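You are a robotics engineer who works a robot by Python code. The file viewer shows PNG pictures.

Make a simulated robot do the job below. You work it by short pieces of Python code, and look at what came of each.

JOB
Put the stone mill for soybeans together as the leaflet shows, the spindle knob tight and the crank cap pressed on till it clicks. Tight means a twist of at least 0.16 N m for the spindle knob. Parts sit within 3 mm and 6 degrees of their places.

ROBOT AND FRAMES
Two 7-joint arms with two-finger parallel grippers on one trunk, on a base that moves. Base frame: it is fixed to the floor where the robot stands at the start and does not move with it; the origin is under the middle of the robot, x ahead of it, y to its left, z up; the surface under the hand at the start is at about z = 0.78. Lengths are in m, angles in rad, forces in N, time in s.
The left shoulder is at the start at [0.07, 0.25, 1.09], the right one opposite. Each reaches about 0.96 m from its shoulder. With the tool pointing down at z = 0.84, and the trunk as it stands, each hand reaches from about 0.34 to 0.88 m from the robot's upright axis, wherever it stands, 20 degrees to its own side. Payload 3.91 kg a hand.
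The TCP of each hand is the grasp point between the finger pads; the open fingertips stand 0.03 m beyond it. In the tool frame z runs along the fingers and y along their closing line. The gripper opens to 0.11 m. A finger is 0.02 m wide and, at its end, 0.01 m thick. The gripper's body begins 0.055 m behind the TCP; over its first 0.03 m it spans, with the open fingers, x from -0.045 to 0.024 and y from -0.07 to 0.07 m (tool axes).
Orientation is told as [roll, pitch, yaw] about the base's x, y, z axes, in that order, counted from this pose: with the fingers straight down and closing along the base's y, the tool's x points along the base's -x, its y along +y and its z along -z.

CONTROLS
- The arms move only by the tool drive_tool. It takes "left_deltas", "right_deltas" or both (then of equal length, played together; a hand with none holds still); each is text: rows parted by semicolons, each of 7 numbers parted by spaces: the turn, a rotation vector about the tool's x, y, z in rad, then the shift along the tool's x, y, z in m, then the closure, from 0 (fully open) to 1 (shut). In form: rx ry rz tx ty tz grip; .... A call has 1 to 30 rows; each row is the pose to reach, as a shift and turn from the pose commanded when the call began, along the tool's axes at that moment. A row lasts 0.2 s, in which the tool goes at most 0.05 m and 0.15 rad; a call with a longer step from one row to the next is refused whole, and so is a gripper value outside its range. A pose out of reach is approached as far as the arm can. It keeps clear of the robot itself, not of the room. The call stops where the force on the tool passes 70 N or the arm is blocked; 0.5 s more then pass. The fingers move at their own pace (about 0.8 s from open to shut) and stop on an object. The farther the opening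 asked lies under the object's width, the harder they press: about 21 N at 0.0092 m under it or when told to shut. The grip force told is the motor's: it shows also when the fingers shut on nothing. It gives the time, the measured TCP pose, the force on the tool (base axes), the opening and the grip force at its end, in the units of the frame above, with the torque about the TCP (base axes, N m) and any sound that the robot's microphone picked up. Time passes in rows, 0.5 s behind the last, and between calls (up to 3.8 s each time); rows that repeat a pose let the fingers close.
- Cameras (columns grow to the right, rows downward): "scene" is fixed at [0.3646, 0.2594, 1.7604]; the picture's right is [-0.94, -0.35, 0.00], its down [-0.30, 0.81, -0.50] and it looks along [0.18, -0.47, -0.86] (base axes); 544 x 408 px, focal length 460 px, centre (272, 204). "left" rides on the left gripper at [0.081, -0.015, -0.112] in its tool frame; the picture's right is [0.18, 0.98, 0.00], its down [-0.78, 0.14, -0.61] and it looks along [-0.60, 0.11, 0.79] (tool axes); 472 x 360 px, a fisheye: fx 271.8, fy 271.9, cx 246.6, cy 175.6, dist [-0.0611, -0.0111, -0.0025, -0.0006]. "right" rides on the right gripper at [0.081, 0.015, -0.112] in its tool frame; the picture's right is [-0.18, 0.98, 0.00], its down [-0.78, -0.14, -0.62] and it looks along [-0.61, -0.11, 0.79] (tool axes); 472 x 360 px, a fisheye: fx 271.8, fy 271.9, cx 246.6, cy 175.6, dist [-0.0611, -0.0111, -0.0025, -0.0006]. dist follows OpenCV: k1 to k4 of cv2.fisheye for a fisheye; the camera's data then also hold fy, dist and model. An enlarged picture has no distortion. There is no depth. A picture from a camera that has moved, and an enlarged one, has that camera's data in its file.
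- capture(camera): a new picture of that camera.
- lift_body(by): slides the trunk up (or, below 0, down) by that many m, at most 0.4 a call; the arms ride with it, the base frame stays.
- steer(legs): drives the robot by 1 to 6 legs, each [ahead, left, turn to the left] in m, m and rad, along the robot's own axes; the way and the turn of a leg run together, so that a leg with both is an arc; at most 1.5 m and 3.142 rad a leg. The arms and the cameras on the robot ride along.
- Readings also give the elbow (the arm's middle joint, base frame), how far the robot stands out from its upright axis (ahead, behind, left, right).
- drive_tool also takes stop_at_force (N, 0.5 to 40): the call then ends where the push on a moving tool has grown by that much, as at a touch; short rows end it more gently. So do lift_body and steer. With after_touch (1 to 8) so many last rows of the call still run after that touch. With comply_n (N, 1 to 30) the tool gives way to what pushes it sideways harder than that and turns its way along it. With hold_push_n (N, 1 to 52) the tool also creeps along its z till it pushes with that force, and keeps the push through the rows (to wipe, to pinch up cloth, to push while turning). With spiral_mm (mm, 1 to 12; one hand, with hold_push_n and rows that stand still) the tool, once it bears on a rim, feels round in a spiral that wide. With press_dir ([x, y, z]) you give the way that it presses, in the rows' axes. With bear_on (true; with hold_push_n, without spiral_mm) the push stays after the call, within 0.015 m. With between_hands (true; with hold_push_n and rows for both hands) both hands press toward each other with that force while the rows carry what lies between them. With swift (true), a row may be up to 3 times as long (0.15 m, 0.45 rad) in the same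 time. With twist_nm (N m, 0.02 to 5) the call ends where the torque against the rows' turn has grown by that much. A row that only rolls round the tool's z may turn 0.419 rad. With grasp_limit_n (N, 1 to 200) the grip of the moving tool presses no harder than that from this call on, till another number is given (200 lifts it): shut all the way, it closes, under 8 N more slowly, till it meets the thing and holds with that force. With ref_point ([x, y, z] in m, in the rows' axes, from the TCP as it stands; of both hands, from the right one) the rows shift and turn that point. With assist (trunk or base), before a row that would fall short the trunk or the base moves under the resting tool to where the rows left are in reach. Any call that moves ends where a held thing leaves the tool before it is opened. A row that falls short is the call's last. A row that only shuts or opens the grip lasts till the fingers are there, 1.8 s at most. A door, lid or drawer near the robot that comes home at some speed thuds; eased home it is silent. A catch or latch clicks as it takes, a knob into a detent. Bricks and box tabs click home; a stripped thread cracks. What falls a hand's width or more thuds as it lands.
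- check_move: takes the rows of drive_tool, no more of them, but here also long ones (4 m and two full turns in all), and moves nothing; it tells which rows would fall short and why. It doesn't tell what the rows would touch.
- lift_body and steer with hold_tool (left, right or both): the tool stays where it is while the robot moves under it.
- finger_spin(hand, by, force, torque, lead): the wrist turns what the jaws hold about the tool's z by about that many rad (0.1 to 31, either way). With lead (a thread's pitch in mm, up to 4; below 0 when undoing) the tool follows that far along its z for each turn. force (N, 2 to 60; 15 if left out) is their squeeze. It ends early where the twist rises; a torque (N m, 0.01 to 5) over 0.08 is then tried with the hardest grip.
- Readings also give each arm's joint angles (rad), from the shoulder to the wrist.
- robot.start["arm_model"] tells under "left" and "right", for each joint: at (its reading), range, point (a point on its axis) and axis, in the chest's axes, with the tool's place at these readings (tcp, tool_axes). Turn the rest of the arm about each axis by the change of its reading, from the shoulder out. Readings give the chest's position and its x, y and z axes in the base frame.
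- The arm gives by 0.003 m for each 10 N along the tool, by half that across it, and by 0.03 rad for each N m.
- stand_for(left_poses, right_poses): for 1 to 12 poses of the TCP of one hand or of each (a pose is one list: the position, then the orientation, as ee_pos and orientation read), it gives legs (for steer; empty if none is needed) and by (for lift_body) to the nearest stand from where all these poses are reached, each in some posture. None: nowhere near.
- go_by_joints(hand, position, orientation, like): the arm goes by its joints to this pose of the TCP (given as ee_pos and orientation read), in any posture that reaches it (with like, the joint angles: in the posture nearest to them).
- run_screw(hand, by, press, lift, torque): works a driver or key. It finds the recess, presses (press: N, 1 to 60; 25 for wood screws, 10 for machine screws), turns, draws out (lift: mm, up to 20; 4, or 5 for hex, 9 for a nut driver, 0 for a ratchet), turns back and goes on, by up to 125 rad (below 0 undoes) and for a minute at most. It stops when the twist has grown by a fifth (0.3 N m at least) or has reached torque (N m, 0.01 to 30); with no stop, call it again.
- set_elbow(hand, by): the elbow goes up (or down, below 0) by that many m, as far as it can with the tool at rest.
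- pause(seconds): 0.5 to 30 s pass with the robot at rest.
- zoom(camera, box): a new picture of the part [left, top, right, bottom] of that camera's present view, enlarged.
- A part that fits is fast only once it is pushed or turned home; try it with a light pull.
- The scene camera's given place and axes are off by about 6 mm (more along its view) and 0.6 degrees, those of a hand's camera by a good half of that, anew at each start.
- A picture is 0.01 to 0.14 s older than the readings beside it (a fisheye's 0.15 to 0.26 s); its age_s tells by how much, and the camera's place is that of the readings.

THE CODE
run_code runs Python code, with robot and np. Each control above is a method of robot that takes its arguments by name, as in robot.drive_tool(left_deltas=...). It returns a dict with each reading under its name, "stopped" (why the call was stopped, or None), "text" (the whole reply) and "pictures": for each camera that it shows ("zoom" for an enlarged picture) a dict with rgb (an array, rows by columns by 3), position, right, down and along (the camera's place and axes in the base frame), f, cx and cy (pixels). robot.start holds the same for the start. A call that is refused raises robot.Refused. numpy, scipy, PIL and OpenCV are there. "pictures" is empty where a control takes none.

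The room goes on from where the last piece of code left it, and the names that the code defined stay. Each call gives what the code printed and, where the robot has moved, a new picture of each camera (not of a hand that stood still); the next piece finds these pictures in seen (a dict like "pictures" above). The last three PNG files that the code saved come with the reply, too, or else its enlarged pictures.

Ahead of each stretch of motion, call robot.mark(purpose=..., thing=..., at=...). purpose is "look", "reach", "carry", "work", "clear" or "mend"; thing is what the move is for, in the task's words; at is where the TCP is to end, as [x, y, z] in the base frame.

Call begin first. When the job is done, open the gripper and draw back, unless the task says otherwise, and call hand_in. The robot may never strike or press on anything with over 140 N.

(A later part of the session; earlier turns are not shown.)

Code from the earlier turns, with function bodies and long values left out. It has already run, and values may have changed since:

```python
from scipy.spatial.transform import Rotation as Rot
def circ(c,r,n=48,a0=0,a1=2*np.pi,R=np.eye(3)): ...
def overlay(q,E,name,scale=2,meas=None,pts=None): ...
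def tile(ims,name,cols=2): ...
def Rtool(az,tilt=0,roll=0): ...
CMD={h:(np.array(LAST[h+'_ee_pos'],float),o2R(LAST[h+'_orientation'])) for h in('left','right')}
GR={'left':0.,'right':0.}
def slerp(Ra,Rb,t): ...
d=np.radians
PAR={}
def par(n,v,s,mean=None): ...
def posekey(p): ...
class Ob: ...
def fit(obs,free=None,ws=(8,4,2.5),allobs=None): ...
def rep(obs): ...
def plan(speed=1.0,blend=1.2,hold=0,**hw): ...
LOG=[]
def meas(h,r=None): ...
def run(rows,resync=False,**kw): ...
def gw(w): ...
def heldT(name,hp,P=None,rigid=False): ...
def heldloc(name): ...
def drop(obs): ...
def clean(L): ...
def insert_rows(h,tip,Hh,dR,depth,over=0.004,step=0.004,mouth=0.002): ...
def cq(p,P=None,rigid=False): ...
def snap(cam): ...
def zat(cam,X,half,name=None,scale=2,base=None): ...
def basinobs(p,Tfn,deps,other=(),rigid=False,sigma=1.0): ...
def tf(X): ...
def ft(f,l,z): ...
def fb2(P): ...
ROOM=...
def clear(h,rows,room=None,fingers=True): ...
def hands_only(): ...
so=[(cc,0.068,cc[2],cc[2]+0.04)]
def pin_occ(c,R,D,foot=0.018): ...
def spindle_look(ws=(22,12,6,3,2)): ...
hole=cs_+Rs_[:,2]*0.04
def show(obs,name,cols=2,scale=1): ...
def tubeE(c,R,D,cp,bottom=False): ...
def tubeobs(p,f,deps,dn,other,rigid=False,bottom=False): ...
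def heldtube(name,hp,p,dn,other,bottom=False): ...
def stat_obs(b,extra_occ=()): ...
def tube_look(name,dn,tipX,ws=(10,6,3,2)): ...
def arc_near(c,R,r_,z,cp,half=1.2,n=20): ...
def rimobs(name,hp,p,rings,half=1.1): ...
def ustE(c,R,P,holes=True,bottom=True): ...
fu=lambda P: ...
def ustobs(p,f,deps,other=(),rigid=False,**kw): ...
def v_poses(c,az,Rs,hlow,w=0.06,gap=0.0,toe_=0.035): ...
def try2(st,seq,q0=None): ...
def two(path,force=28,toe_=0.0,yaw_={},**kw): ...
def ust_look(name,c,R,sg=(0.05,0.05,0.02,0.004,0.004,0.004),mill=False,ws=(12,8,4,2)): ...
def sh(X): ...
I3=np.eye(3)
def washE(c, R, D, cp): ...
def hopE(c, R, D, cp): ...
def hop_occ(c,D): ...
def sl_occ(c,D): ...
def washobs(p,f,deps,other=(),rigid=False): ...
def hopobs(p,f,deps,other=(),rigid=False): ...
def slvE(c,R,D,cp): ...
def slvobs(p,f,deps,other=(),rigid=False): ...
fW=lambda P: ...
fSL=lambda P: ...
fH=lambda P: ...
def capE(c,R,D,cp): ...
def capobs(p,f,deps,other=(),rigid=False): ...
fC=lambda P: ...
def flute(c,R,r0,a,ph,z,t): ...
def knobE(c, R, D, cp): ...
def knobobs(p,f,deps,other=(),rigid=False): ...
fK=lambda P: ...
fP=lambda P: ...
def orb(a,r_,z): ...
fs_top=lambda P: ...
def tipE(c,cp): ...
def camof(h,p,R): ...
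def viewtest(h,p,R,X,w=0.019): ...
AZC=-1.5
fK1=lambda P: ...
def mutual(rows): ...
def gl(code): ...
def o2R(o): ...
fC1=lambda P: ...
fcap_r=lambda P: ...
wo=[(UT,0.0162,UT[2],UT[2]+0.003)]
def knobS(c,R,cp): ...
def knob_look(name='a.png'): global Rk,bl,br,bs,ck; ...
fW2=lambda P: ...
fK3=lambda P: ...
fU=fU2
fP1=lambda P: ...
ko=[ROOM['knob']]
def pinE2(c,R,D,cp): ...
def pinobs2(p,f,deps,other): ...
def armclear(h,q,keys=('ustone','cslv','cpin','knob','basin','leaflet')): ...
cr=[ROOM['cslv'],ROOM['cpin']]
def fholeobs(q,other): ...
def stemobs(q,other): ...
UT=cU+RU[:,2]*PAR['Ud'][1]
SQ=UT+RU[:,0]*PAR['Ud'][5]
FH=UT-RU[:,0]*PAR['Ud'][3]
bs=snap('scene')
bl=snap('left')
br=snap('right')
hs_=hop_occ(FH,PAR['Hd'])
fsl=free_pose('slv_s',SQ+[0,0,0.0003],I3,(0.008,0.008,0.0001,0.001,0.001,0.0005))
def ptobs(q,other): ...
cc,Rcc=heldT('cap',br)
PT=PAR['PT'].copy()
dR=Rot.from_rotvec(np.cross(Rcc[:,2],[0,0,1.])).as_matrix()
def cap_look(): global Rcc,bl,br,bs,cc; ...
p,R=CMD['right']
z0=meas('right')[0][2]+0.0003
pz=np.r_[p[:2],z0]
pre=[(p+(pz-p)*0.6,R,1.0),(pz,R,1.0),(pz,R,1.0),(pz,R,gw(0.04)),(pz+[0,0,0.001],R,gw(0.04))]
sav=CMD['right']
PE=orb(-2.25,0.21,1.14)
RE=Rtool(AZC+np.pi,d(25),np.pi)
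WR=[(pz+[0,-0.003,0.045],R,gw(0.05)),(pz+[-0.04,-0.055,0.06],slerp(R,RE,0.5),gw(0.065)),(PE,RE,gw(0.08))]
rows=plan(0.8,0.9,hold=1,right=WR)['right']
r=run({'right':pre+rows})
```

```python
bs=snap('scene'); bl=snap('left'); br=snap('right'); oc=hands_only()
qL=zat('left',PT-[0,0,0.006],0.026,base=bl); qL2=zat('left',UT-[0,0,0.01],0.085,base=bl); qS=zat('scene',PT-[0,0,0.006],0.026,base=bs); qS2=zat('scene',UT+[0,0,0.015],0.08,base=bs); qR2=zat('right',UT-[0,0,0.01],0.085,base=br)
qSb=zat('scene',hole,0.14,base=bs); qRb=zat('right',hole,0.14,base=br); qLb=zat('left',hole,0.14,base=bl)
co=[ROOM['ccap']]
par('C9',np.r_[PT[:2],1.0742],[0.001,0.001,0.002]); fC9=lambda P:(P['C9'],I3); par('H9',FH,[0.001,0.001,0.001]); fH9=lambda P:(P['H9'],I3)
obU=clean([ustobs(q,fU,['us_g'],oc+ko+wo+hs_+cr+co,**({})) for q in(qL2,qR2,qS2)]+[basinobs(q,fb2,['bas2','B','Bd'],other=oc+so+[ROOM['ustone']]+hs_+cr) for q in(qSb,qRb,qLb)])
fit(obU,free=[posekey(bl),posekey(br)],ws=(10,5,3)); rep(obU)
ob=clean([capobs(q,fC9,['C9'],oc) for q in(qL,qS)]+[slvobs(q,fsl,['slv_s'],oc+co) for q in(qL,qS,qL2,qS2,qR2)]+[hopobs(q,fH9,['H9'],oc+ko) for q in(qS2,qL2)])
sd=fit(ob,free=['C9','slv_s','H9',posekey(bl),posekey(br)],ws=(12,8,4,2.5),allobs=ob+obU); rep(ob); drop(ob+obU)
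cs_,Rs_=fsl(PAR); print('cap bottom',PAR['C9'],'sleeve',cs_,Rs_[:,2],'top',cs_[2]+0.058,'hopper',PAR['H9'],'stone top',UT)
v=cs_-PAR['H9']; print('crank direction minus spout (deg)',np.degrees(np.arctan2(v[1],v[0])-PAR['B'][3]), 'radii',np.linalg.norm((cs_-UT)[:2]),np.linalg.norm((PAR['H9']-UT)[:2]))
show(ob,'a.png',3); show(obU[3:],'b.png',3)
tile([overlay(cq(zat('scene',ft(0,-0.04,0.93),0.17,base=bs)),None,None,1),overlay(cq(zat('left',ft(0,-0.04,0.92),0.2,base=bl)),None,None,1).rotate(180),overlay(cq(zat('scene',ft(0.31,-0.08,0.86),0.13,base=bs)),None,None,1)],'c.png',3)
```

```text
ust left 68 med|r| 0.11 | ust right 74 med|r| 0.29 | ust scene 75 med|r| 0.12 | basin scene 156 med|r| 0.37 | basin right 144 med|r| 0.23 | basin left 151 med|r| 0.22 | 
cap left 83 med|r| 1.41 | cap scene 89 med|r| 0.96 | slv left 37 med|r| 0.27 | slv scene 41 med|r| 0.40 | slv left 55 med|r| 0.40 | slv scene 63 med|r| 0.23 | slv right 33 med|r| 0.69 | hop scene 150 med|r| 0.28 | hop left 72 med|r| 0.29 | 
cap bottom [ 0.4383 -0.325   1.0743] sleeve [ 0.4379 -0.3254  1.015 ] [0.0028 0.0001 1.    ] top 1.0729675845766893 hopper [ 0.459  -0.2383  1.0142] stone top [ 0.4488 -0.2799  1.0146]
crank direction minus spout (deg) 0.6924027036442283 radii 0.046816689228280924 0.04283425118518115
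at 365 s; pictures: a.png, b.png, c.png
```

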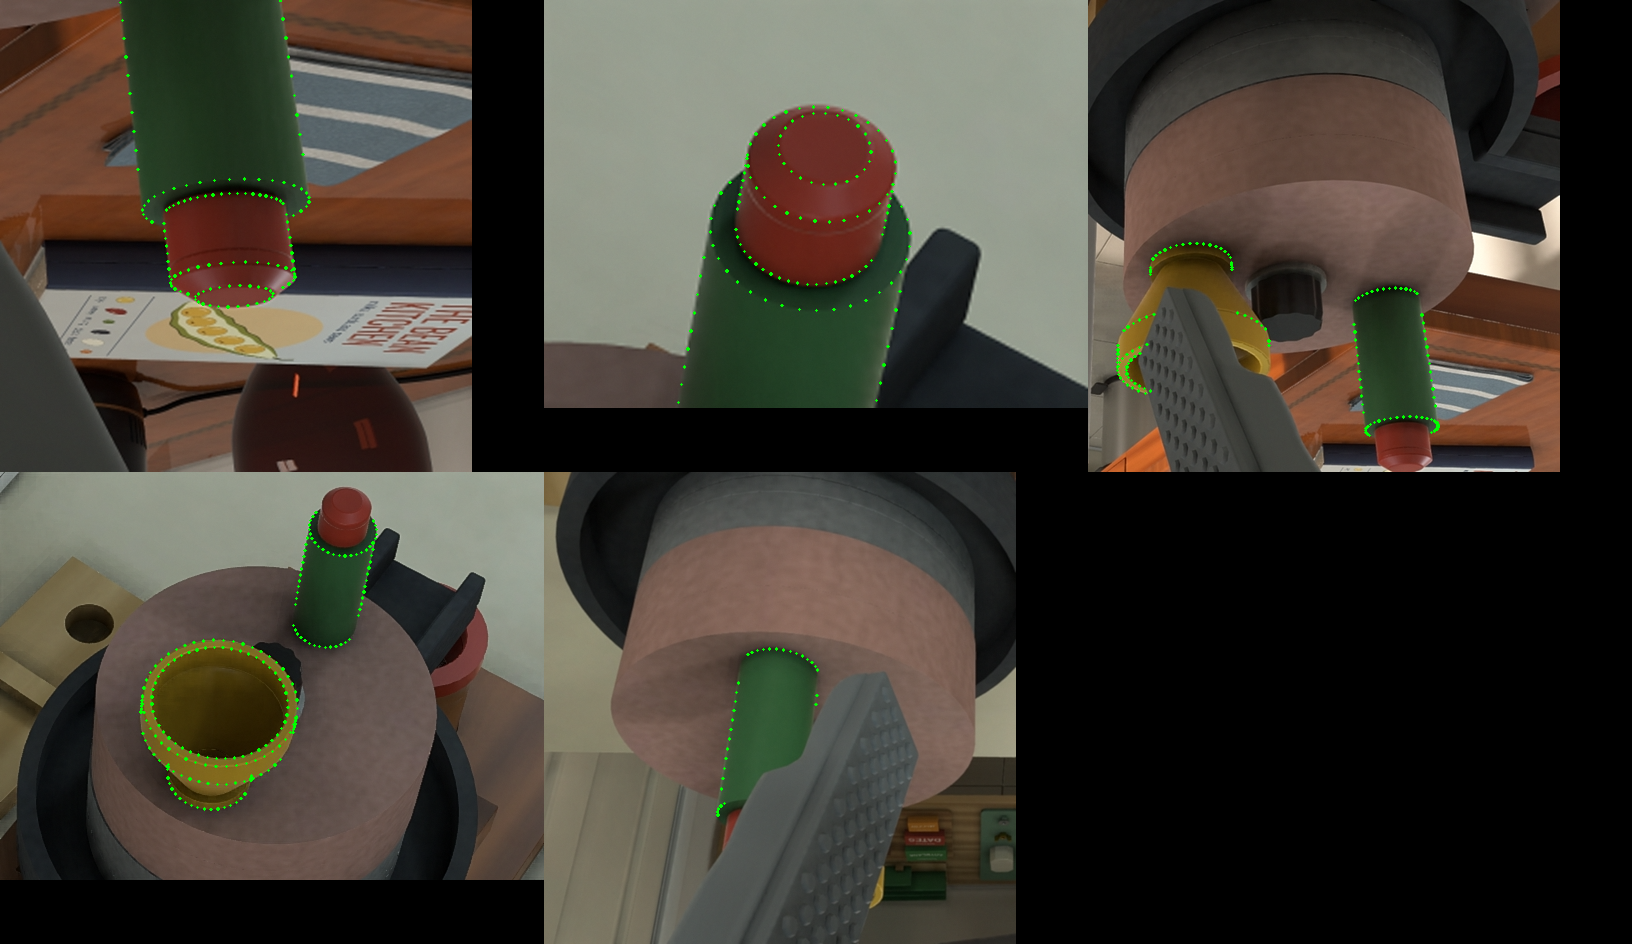

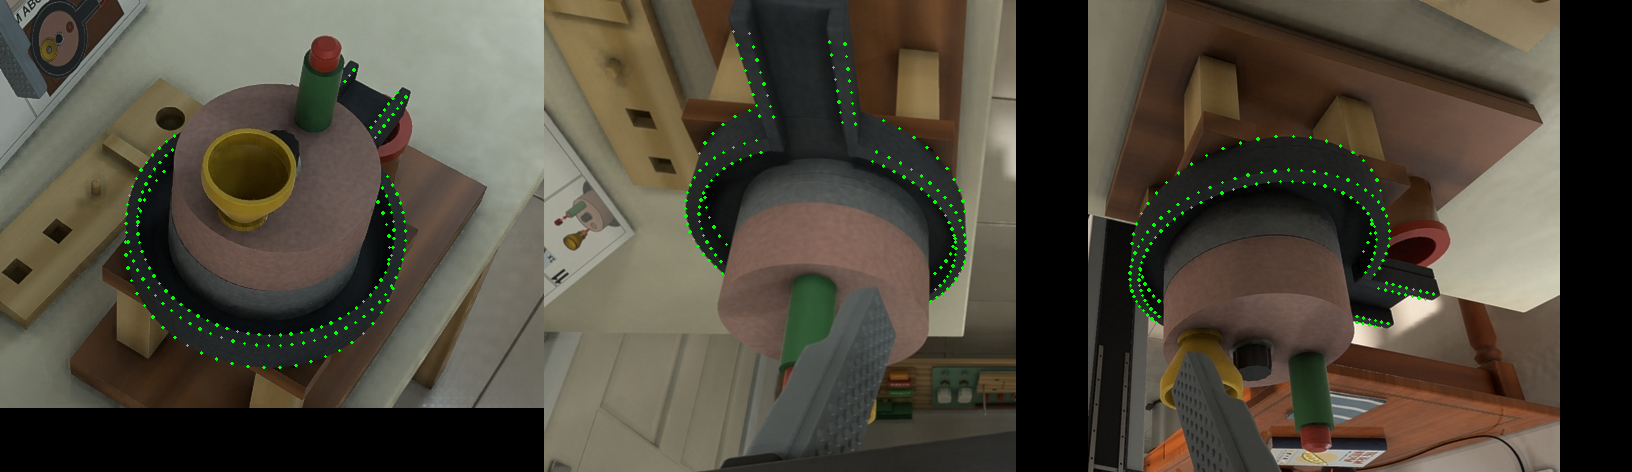

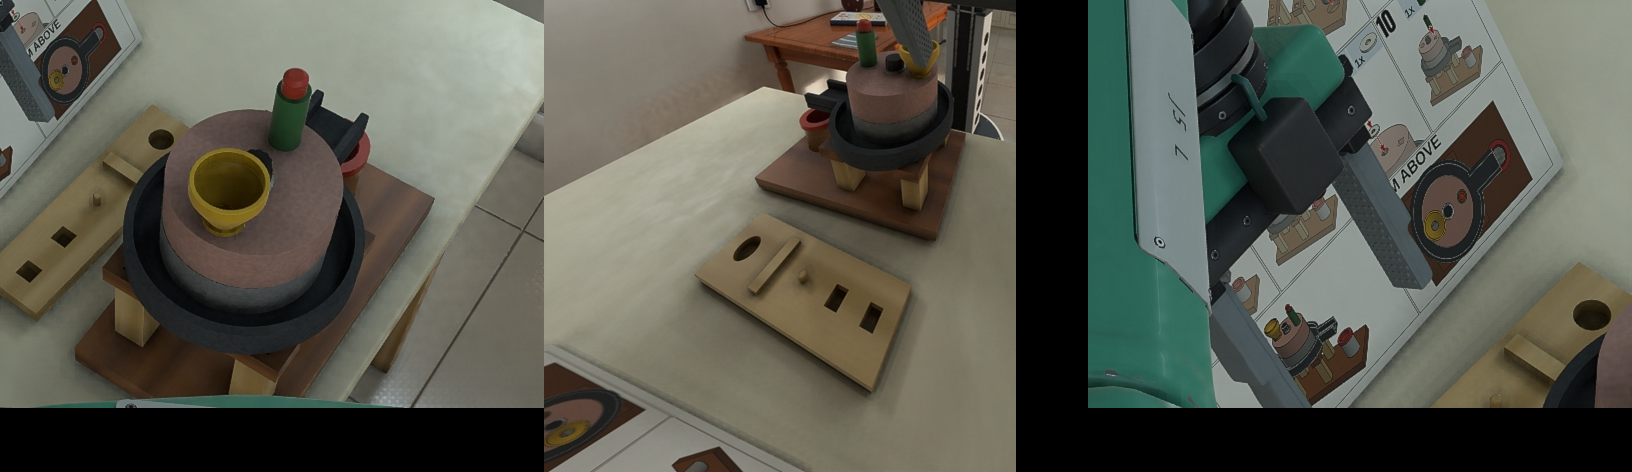

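```python
cupc=np.array(ROOM['cup'][0],float); cupc[2]=0.85; print(ROOM['cup'],tf(cupc))
ims=[]
for b in(bs,bl,br):
    q=zat(b['cam'],cupc,0.06,base=b); ims.append(overlay(cq(q),circ(np.r_[cupc[:2],0.874],0.031,48),None,1))
tile(ims,'a.png',3)
print([l['time'] for l in LOG if 'heard' in l['text']],[x for l in LOG for x in l['text'].split('\n') if x.startswith('heard')])
```

```text
(array([ 0.4066, -0.4447,  0.7899]), 0.033, 0.79, 0.875) [-0.0008 -0.1708  0.85  ]
[361.2] ['heard: snap']
at 365 s; pictures: a.png
```

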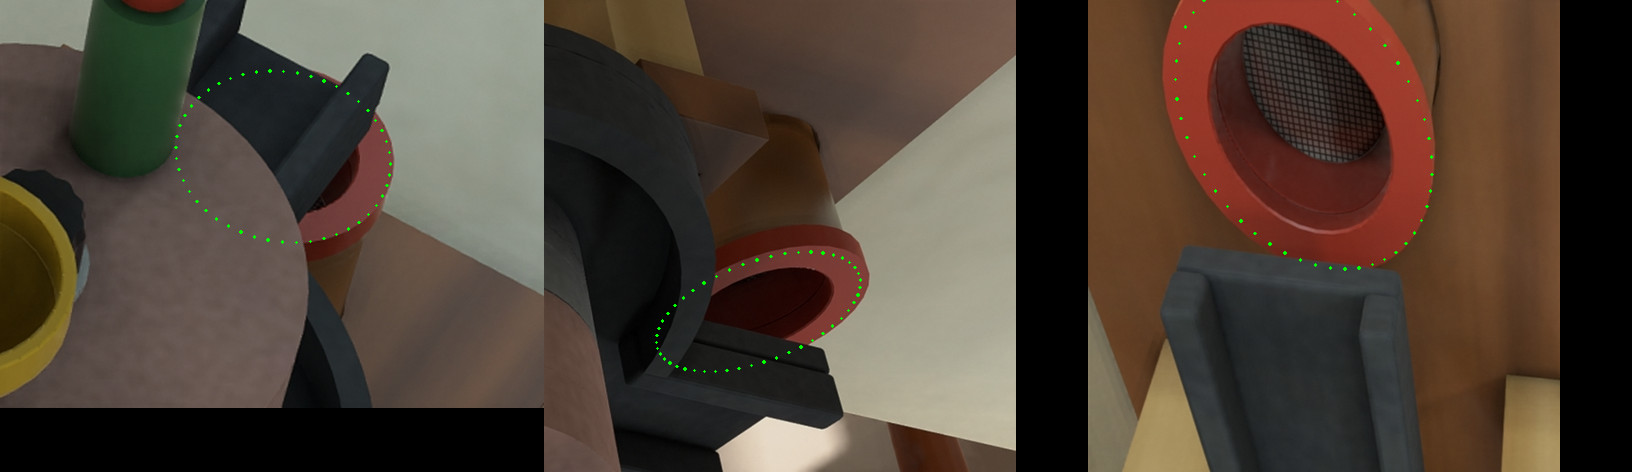

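Request:
hand_in()

```text
Handed in.
```

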